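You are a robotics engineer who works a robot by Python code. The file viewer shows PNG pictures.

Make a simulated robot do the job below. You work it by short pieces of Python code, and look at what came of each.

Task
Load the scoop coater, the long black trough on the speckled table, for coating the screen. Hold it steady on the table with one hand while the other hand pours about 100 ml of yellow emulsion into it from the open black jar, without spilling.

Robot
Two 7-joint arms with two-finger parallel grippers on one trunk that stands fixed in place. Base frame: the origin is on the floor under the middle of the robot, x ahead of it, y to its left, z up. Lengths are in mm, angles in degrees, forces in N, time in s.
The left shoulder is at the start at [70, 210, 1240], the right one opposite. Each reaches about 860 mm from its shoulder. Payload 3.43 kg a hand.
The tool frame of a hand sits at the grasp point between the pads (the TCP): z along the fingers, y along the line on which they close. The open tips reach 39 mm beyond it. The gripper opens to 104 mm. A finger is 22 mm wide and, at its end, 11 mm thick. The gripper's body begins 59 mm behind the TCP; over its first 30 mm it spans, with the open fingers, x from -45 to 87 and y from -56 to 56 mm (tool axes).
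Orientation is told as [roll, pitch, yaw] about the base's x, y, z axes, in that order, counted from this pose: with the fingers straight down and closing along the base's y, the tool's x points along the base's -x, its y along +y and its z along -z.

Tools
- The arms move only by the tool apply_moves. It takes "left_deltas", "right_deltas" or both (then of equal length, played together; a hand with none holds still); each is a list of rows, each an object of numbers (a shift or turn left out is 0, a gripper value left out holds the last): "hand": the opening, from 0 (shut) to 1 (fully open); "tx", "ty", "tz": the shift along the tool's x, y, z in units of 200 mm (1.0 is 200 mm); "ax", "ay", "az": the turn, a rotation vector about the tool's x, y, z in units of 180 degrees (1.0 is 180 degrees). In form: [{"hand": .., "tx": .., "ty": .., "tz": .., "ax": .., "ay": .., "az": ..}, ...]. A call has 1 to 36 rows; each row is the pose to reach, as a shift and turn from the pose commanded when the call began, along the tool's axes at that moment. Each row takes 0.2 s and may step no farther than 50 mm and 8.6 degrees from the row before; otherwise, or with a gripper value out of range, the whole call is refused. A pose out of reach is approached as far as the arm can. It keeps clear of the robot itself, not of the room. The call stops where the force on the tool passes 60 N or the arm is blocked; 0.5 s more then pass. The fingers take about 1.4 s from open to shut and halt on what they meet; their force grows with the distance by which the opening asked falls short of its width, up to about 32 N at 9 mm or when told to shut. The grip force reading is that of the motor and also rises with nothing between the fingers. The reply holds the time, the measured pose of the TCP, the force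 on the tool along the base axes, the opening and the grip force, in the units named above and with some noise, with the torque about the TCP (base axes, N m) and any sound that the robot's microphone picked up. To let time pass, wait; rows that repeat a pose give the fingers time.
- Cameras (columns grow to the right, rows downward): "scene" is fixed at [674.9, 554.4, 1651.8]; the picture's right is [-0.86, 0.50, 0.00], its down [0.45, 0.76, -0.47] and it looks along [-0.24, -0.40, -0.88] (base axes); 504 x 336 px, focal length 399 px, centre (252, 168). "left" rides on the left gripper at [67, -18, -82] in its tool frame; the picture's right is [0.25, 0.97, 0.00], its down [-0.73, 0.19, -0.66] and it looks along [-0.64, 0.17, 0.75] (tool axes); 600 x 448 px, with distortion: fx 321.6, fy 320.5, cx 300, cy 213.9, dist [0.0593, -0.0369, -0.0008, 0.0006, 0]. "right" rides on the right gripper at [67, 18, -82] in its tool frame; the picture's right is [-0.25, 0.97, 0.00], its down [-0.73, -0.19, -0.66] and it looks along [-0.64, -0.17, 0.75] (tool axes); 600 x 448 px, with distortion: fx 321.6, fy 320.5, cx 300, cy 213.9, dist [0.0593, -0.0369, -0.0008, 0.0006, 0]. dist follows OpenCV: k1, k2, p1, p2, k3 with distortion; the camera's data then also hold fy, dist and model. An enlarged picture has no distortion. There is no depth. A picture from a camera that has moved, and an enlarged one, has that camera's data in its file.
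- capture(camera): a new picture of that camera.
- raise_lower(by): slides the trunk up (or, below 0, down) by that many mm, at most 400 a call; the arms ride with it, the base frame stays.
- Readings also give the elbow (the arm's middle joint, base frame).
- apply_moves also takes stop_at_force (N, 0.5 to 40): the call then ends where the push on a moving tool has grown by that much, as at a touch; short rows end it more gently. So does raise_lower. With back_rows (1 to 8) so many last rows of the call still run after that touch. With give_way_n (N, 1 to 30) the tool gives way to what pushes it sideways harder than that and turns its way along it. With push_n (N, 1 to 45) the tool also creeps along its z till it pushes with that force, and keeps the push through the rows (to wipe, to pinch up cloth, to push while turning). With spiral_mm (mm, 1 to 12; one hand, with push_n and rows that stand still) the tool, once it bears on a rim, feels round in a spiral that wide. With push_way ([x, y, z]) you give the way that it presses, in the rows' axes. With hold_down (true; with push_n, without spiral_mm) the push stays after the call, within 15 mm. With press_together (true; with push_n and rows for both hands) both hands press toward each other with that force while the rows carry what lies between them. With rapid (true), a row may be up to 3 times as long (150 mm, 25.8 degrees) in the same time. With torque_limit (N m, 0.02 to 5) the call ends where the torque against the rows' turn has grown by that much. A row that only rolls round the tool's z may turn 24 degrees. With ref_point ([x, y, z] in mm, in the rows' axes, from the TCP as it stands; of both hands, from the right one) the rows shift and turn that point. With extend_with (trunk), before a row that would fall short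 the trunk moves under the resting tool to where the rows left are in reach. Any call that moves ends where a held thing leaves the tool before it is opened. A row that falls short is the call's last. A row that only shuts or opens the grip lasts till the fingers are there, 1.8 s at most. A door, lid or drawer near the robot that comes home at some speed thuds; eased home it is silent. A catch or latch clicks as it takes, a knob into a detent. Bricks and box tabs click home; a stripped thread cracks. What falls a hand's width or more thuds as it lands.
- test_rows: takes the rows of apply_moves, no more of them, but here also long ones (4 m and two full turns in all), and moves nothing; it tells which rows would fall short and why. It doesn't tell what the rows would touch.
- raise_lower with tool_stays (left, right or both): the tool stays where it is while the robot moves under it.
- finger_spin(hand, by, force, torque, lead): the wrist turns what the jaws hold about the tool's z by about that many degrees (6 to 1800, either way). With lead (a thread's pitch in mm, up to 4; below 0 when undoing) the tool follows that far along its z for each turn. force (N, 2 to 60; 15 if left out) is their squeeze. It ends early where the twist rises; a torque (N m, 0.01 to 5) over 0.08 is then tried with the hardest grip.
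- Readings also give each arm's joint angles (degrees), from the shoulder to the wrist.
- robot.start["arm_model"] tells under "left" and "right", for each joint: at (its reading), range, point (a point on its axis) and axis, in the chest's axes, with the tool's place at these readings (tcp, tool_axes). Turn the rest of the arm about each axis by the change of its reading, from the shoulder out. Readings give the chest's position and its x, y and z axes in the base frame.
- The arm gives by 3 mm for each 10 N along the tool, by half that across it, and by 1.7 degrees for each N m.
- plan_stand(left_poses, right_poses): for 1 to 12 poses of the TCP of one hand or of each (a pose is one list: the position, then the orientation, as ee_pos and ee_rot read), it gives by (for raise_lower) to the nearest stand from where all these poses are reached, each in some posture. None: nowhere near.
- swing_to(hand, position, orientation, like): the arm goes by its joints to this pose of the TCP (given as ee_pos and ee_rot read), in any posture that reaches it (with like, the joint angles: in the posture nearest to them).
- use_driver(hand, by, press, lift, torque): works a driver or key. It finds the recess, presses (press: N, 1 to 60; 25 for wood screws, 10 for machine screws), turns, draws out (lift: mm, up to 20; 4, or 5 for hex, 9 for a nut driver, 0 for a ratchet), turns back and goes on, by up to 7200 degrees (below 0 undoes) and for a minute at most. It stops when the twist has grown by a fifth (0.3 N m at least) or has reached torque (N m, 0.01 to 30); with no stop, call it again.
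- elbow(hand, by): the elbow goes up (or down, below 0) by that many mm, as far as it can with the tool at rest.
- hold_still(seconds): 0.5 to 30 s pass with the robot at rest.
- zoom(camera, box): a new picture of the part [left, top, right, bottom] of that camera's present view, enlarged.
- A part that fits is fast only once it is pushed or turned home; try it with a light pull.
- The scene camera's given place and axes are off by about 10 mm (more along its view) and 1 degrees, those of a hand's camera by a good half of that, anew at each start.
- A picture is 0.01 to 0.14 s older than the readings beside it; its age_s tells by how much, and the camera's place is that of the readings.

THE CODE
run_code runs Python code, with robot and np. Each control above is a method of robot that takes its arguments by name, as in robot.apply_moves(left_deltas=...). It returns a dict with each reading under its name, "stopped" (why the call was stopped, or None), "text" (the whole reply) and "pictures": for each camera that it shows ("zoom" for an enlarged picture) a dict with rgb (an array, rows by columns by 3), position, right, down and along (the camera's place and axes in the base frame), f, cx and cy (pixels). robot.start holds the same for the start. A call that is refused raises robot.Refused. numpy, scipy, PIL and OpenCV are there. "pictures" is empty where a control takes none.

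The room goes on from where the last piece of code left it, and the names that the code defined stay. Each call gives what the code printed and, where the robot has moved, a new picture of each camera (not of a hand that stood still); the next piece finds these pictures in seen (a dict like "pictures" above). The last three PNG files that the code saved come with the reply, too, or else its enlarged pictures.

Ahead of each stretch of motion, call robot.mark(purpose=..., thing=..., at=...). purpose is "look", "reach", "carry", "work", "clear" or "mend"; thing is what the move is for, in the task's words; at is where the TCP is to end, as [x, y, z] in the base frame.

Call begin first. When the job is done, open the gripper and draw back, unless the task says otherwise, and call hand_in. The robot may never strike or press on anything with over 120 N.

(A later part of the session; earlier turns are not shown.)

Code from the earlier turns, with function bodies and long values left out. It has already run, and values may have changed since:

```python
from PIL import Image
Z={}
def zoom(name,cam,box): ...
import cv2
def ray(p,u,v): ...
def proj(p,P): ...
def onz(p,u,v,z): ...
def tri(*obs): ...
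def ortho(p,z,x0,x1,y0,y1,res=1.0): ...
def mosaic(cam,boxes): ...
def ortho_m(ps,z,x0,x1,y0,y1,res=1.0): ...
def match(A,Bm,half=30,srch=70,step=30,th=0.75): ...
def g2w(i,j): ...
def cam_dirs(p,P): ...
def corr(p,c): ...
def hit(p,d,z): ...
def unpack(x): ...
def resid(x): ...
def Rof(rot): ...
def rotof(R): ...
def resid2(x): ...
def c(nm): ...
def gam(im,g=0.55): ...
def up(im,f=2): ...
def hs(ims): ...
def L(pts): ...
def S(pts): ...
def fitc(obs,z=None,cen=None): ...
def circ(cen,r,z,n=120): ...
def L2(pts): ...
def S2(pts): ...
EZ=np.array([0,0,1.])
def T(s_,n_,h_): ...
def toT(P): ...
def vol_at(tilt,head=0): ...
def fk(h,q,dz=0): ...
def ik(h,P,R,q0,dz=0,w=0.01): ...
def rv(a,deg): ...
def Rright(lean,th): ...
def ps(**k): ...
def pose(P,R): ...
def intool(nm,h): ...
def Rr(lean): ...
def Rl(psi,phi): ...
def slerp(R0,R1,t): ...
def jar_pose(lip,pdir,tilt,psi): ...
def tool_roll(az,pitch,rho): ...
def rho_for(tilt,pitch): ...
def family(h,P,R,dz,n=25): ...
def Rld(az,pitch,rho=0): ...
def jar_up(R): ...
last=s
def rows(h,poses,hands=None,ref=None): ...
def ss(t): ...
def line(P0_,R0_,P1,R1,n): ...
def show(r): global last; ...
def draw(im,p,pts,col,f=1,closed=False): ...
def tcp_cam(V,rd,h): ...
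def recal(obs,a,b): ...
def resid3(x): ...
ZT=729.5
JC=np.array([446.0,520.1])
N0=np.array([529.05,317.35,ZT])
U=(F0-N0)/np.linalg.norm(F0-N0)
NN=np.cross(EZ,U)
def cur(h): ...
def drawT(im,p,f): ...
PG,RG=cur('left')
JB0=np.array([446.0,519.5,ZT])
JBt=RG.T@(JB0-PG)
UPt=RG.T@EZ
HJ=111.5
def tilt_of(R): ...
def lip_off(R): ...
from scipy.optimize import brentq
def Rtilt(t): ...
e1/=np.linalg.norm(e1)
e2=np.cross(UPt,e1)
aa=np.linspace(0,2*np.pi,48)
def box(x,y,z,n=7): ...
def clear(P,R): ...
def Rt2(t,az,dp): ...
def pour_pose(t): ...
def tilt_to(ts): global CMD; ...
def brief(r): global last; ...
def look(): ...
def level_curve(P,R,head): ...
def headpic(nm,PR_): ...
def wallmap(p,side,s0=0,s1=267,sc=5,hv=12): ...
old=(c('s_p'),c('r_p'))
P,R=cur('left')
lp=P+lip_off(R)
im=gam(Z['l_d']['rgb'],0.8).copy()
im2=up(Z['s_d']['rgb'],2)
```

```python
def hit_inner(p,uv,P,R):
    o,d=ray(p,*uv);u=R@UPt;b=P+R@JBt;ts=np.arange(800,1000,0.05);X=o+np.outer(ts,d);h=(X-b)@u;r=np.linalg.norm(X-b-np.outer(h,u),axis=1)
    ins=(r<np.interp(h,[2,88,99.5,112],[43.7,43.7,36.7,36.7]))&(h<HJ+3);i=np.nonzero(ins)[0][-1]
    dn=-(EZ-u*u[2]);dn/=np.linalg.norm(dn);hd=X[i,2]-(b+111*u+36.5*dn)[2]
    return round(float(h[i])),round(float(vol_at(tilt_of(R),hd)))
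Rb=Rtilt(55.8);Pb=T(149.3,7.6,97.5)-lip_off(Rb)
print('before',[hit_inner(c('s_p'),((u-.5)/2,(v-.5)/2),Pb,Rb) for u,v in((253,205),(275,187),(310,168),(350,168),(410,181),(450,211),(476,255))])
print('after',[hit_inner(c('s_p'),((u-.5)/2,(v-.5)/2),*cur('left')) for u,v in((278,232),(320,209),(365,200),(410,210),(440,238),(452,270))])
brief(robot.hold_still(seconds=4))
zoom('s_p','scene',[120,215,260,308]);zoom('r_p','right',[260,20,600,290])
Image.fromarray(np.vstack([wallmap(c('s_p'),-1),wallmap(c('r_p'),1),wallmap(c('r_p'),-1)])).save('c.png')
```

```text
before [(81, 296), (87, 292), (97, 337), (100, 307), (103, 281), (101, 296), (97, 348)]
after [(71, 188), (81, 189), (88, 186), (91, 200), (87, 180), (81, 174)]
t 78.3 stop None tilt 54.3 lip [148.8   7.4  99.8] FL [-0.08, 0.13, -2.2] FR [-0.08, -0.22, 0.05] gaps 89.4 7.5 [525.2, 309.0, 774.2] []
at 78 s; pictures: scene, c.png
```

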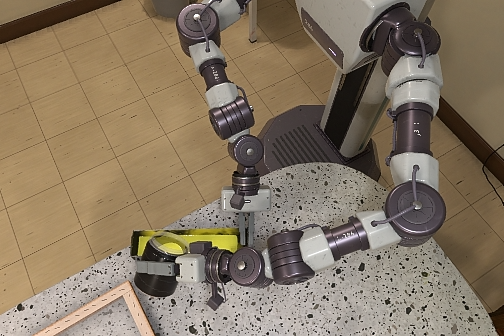

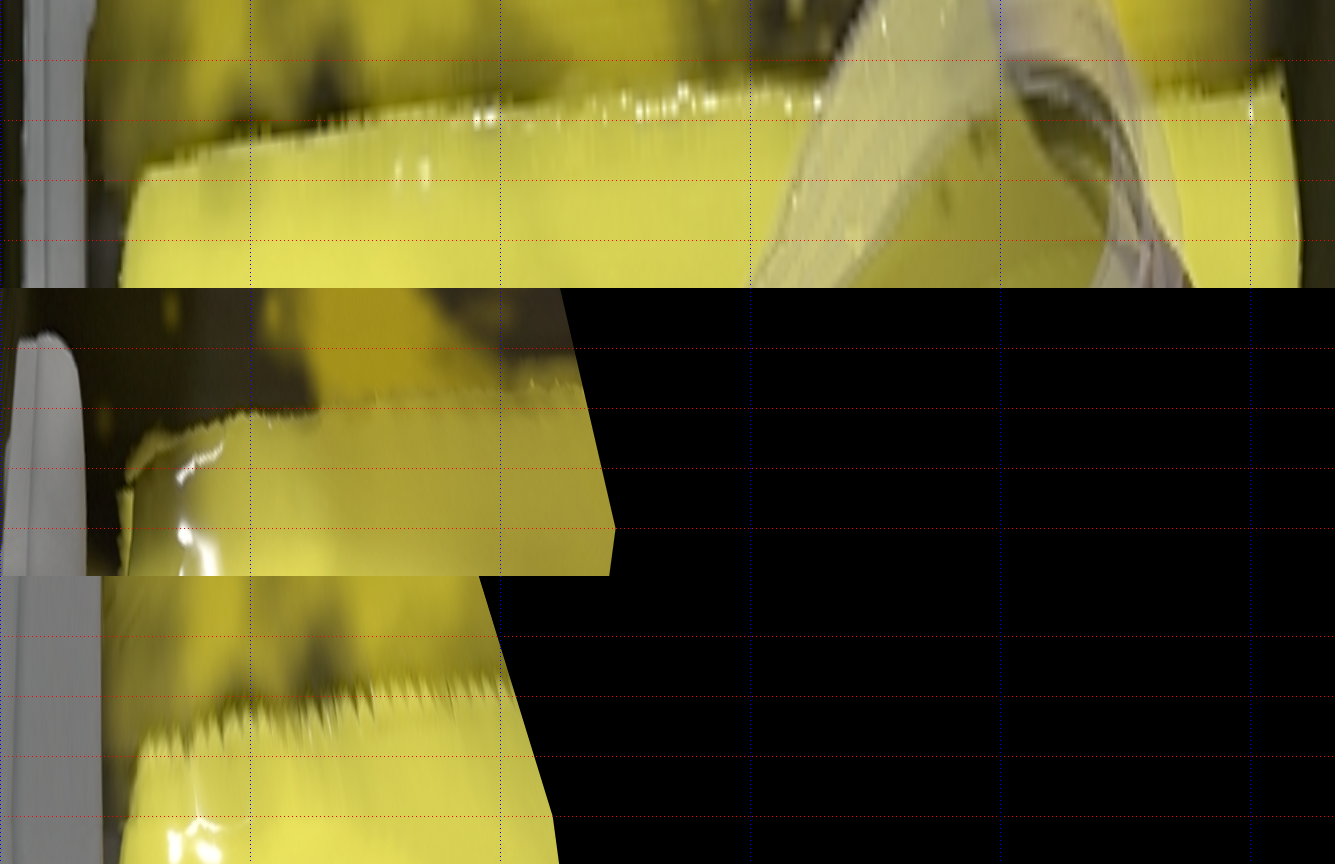

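```python
robot.mark(purpose='carry',thing='open black jar, upright and back to its place',at=[float(v) for v in PG])
tilt_to(54-54*ss(np.arange(1,15)/14))
zoom('s_u','scene',[110,215,260,315]);zoom('s_u2','scene',[120,248,204,304])
P,R=cur('left');im=up(Z['s_u2']['rgb'],3)
def jcirc(P,R,r,h): return np.array([JBt+h*UPt+r*(np.cos(a)*e1+np.sin(a)*e2) for a in aa])@R.T+P
draw(im,c('s_u2'),jcirc(P,R,36.5,100.5),(255,0,255),3)
for h,col in((46.7,(255,0,0)),(30,(0,160,0))): draw(im,c('s_u2'),jcirc(P,R,43.7,h),col,3)
Image.fromarray(up(Z['s_u']['rgb'],2)).save('a.png');Image.fromarray(im).save('b.png')
```

```text
t 81.6 stop None tilt 0.2 lip [168.   61.8 151.7] FL [0.0, 0.8, -2.3] FR [-1.0, -0.2, 0.5] gaps 89.4 7.5 [525.2, 309.0, 774.2] []
at 82 s; pictures: scene, left, a.png, b.png
```

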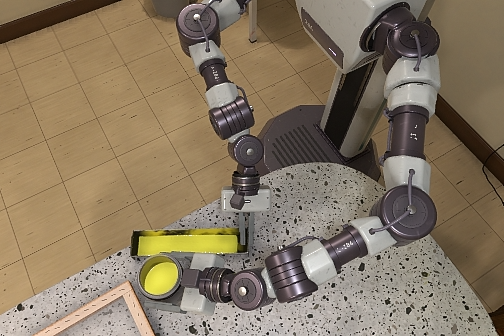

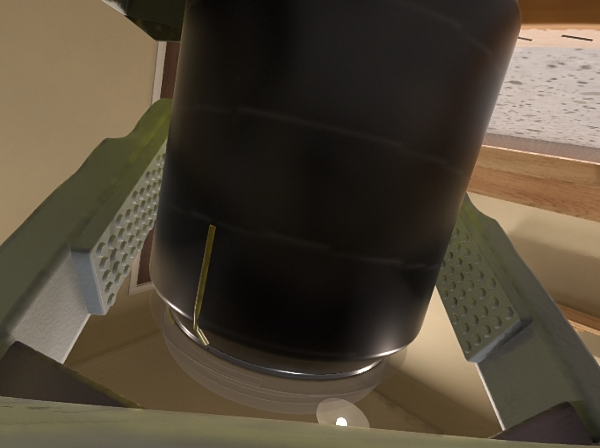

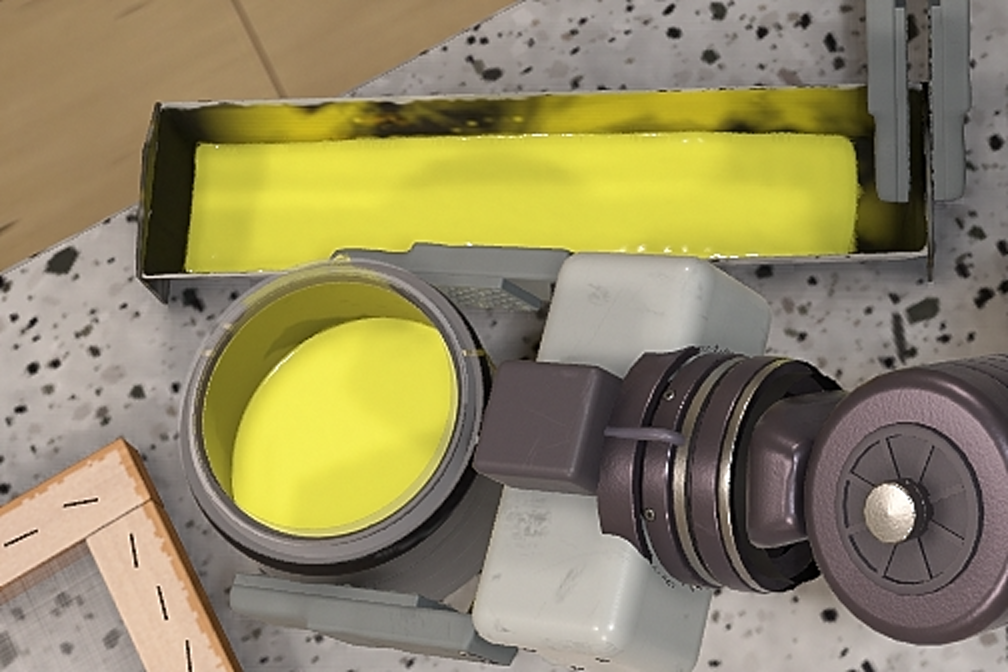

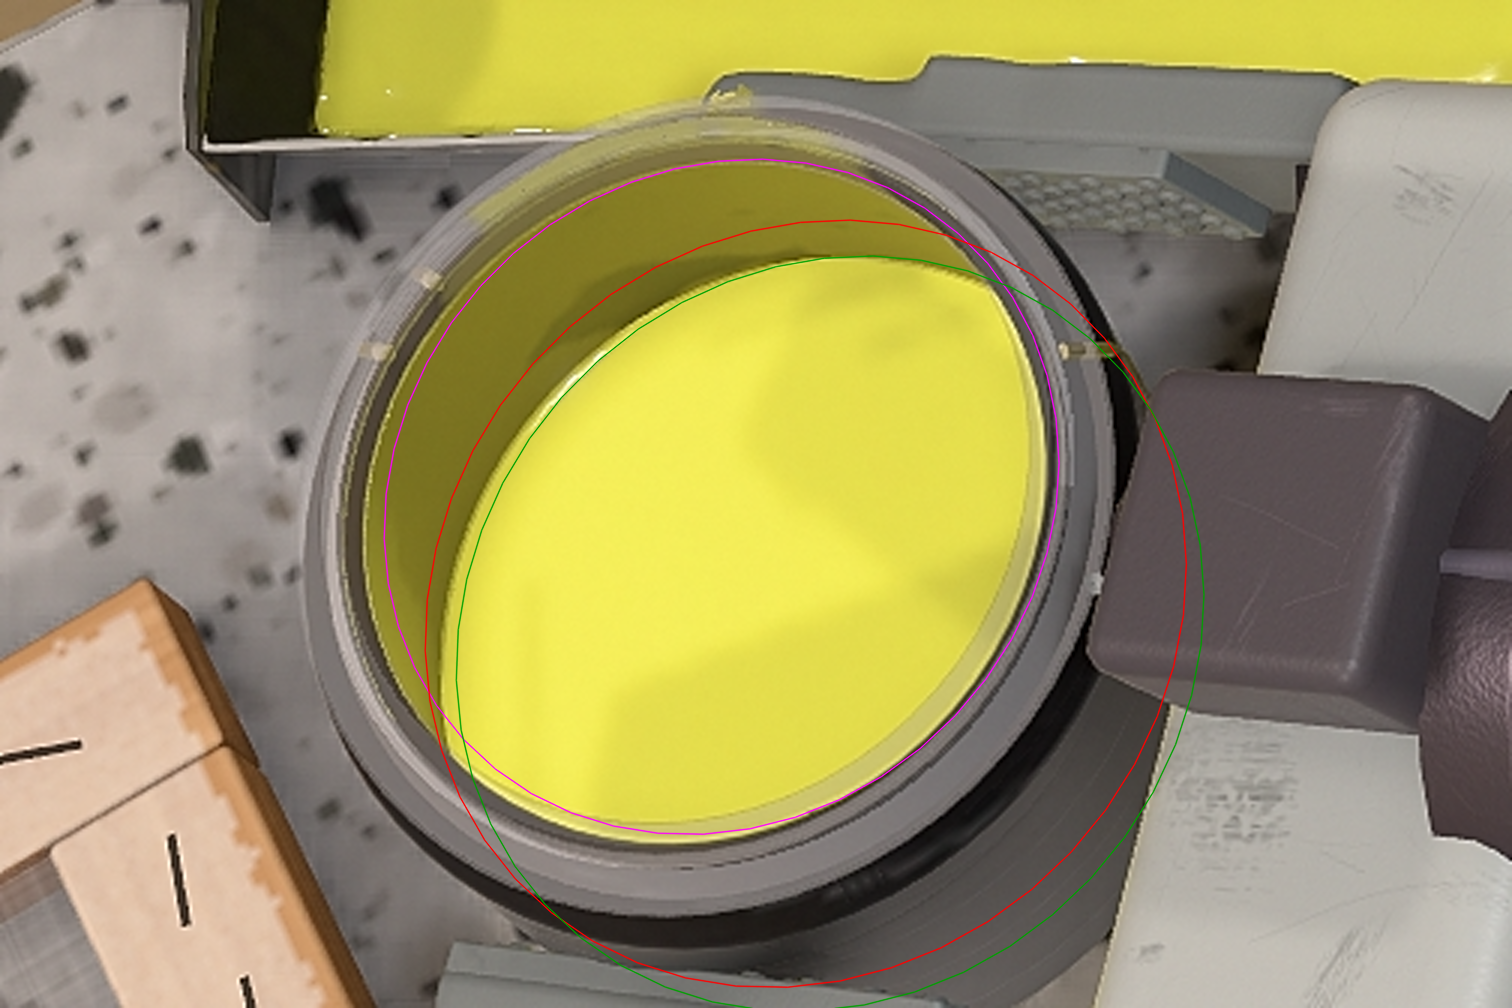

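```python
P1,R1_=cur('left');Pe=PG+5*EZ;n=18;back=[]
for k in range(1,n+1):
    a=ss(k/(n-2));p=P1+(Pe-P1)*a;p[2]=P1[2]+(Pe[2]-P1[2])*ss((k-(n-7))/7);back.append((p,slerp(R1_,RG,a)))
print(np.array([clear(*q) for q in back]).min(0))
robot.mark(purpose='carry',thing='open black jar, back to its place on the table',at=[float(v) for v in PG])
brief(robot.apply_moves(left_deltas=rows('left',back)))
P,R=cur('left');print(P-PG,(P+R@JBt-JB0).round(1))
if not last['stopped']:
    dn=[(P+(PG-3*EZ-P)*k/5,slerp(R,RG,min(1,k/3))) for k in range(1,6)]
    show(robot.apply_moves(left_deltas=rows('left',dn),stop_at_force=2.5))
    P,R=cur('left');print(P-PG,(P+R@JBt-JB0).round(1),tilt_of(R))
```

```text
[ 5.  23.4 50.2]
t 86.0 stop None tilt 0.2 lip [-156.7  100.4  116.1] FL [-0.6, 0.5, -1.2] FR [0.8, -0.6, 0.5] gaps 89.4 7.5 [525.1, 309.0, 774.2] []
[-0.3 -1.8  4.5] [-0.6 -1.9  4.5]
time_s: 87.8
left_ee_pos: [431.7, 523.2, 795.7]
left_ee_rot: [-0.3, -62.4, -9.4]
left_contact_force: [0.7, 0.2, -1.7]
left_ft_torque: [0.01, 0.03, 0.01]
left_finger_gap: 89.4
left_grasp_force: 30.0
left_joint angles: [56.7, 105.0, -96.6, 112.8, 11.5, 1.0, 82.2]
left_elbow: [16.1, 557.9, 1070.5]
right_ee_pos: [525.2, 309.2, 774.2]
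right_ee_rot: [0.6, 52.0, -118.2]
right_contact_force: [-0.5, -0.1, 0.9]
right_ft_torque: [-0.03, -0.13, -0.03]
right_finger_gap: 7.5
right_grasp_force: 13.9
right_joint angles: [83.1, -11.9, -100.9, 74.8, -28.6, -22.8, -77.3]
right_elbow: [410.0, -107.4, 991.9]
left joints allow a turn about the tool's z of: [250.0, -90.0]
trunk travel left (down, up): [-534.0, 406.0]
chest position: [2.6, 3.2, 1039.4]
chest axes: [[1.0, 0.0, -0.0029], [0.0, 1.0, -0.0033], [0.0029, 0.0033, 1.0]]
stopped in row 5 (left hand): the force on the tool changed by as much as was asked; the commanded pose now lies on the row's line, as far along as the tool got
[ 0.4  0.8 -0.2] [ 0.5  0.9 -0.2] 0.11024334642435714
at 88 s; pictures: scene, left
```

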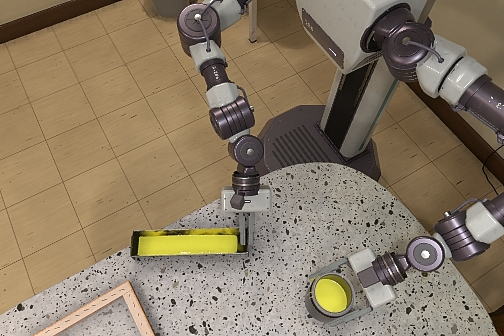

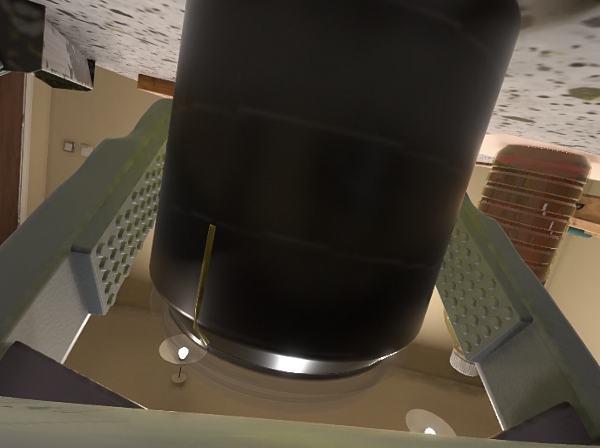

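```python
Pl,Rl_=cur('left');Pr,Rr_=cur('right')
Ple=Pl-125*Rl_[:,2]+15*EZ;Pre=Pr-100*Rr_[:,2]+35*EZ
robot.mark(purpose='clear',thing='open black jar (left hand) and scoop coater (right hand)',at=[float(v) for v in Ple])
brief(robot.apply_moves(left_deltas=[{'hand':1.0}],right_deltas=[{'hand':0.3}]))
if last['left_finger_gap']>100 and last['right_finger_gap']>25:
    n=12
    show(robot.apply_moves(left_deltas=rows('left',line(*cur('left'),Ple,Rl_,n)),right_deltas=rows('right',line(*cur('right'),Pre,Rr_,n),hands=np.interp(np.arange(n),[4,11],[0.3,1.0]))))
zoom('s_f','scene',[105,190,375,336]);zoom('s_jf','scene',[290,260,380,330]);zoom('s_tf','scene',[120,200,260,290])
Image.fromarray(up(Z['s_f']['rgb'],2.5)).save('a.png')
im=up(Z['s_jf']['rgb'],2);draw(im,c('s_jf'),circ(JC,43.7,ZT+30),(0,160,0),2);draw(im,c('s_jf'),circ(JC,43.7,ZT+46.7),(255,0,0),2)
im0=up(Z['s_jar']['rgb'],2);draw(im0,c('s_jar'),circ(JC,43.7,ZT+46.7),(255,0,0),2)
Image.fromarray(hs([im0[:,150:800],im[:,150:800]])).save('b.png')
im=up(Z['s_tf']['rgb'],2.5);drawT(im,c('s_tf'),2.5);Image.fromarray(im).save('c.png')
```

```text
t 89.1 stop None tilt 0.2 lip [-157.8  102.1  111.9] FL [-0.02, 0.05, -0.91] FR [-0.19, 0.12, 0.07] gaps 104.3 31.2 [524.8, 307.9, 773.7] []
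time_s: 91.9
left_ee_pos: [322.8, 541.8, 867.7]
left_ee_rot: [-0.4, -62.5, -9.3]
left_contact_force: [0.0, 0.5, -0.3]
left_ft_torque: [0.0, 0.01, -0.01]
left_finger_gap: 104.3
left_grasp_force: 0.1
left_joint angles: [54.8, 126.5, -96.5, 121.7, 12.3, 14.0, 82.7]
left_elbow: [-85.8, 511.7, 1144.2]
right_ee_pos: [487.7, 241.1, 872.4]
right_ee_rot: [0.7, 52.1, -118.4]
right_contact_force: [0.2, -0.1, 0.0]
right_ft_torque: [0.0, 0.02, 0.02]
right_finger_gap: 104.2
right_grasp_force: 0.2
right_joint angles: [93.3, -0.5, -91.9, 99.6, -43.7, -27.8, -61.7]
right_elbow: [426.4, -174.1, 1058.4]
left joints allow a turn about the tool's z of: [260.0, -90.0]
right joints allow a turn about the tool's z of: [260.0, -140.0]
trunk travel left (down, up): [-534.0, 406.0]
chest position: [1.1, 3.6, 1038.3]
chest axes: [[1.0, 0.0, -0.0022], [0.0, 1.0, -0.0026], [0.0022, 0.0026, 1.0]]
at 92 s; pictures: scene, right, left, a.png, b.png, c.png
```

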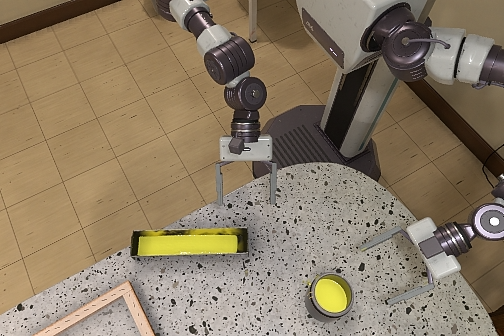

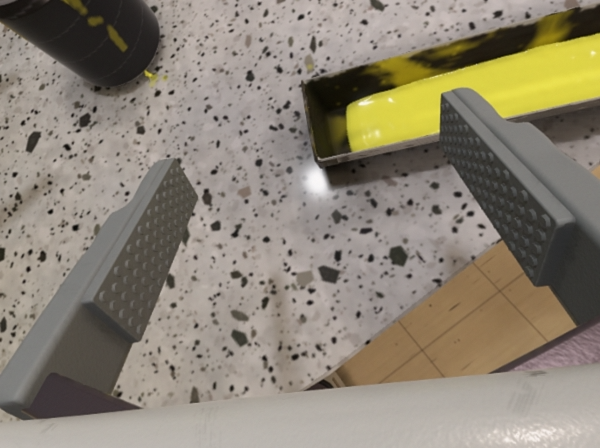

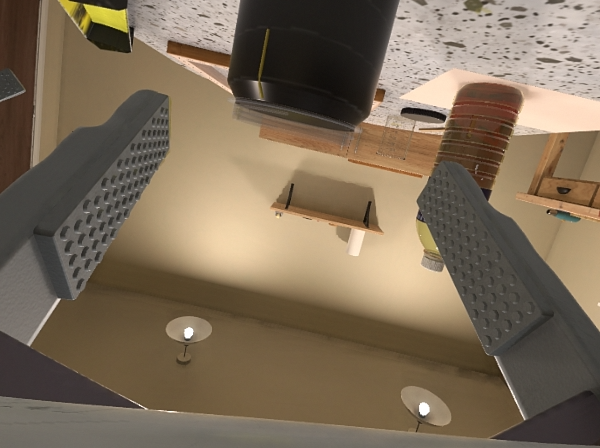

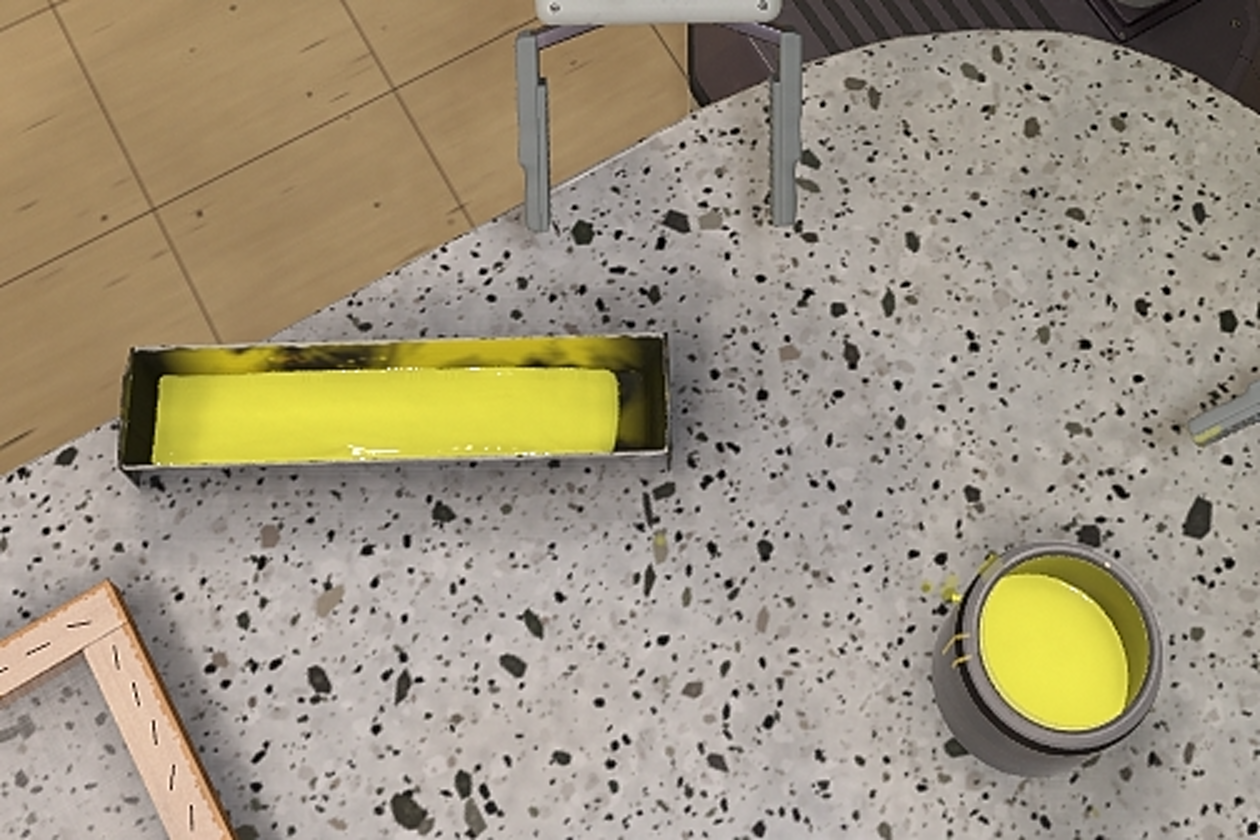

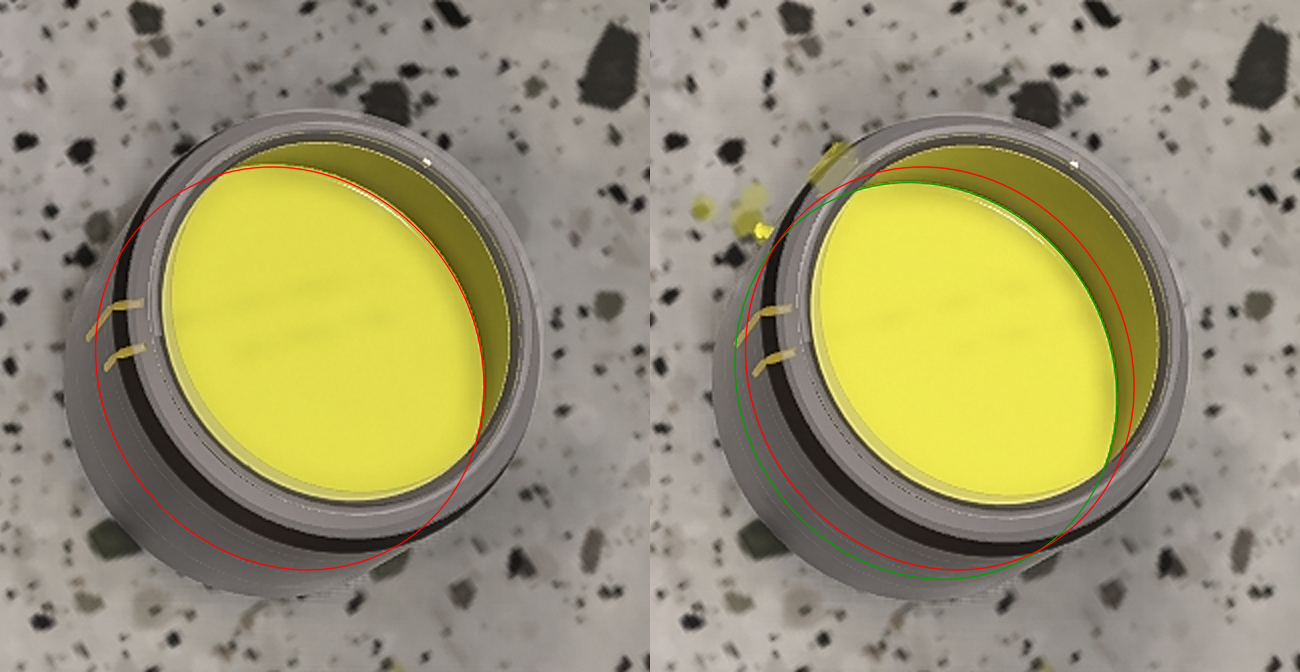

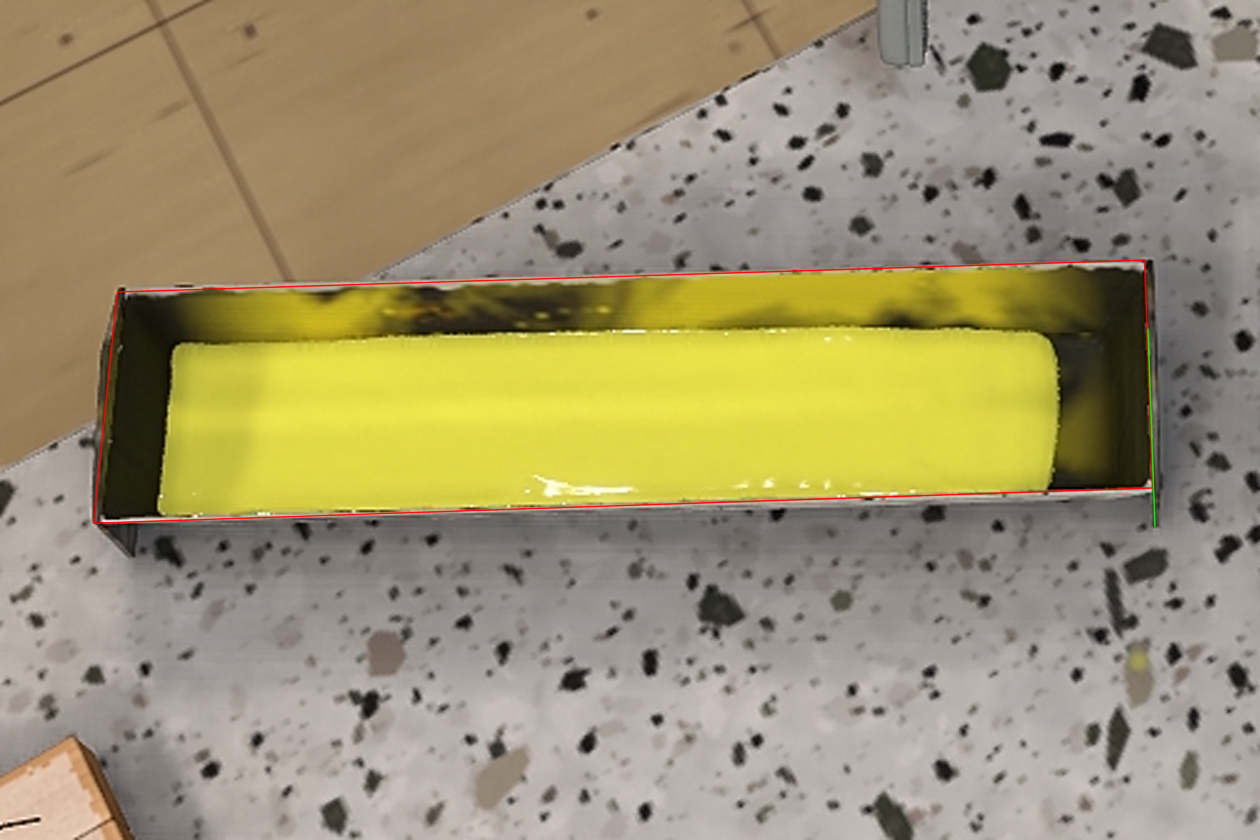

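```python
z=zoom('r_dr','right',[30,0,190,120])
print(onz(c('r_dr'),*proj(c('r_dr'),onz(c('s_jf'),131,115,ZT)),ZT).round(), 'mm per px', np.linalg.norm(onz(c('s_jf'),131,115,ZT)-z['position'])/z['f'])
```

```text
[452. 472. 730.] mm per px 0.2953882049928301
at 92 s; pictures: 164_zoom.png
```

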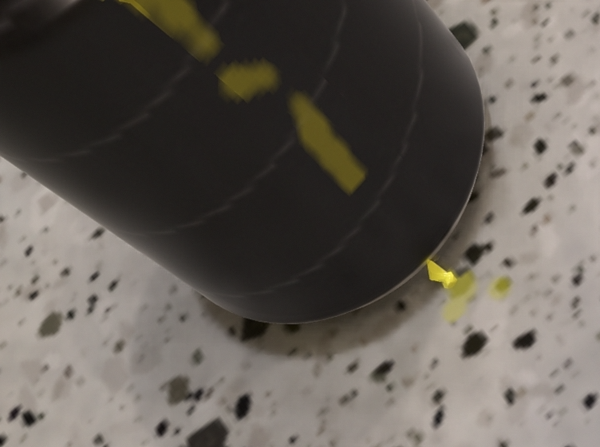

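Request:
hand_in()

```text
Handed in.
```

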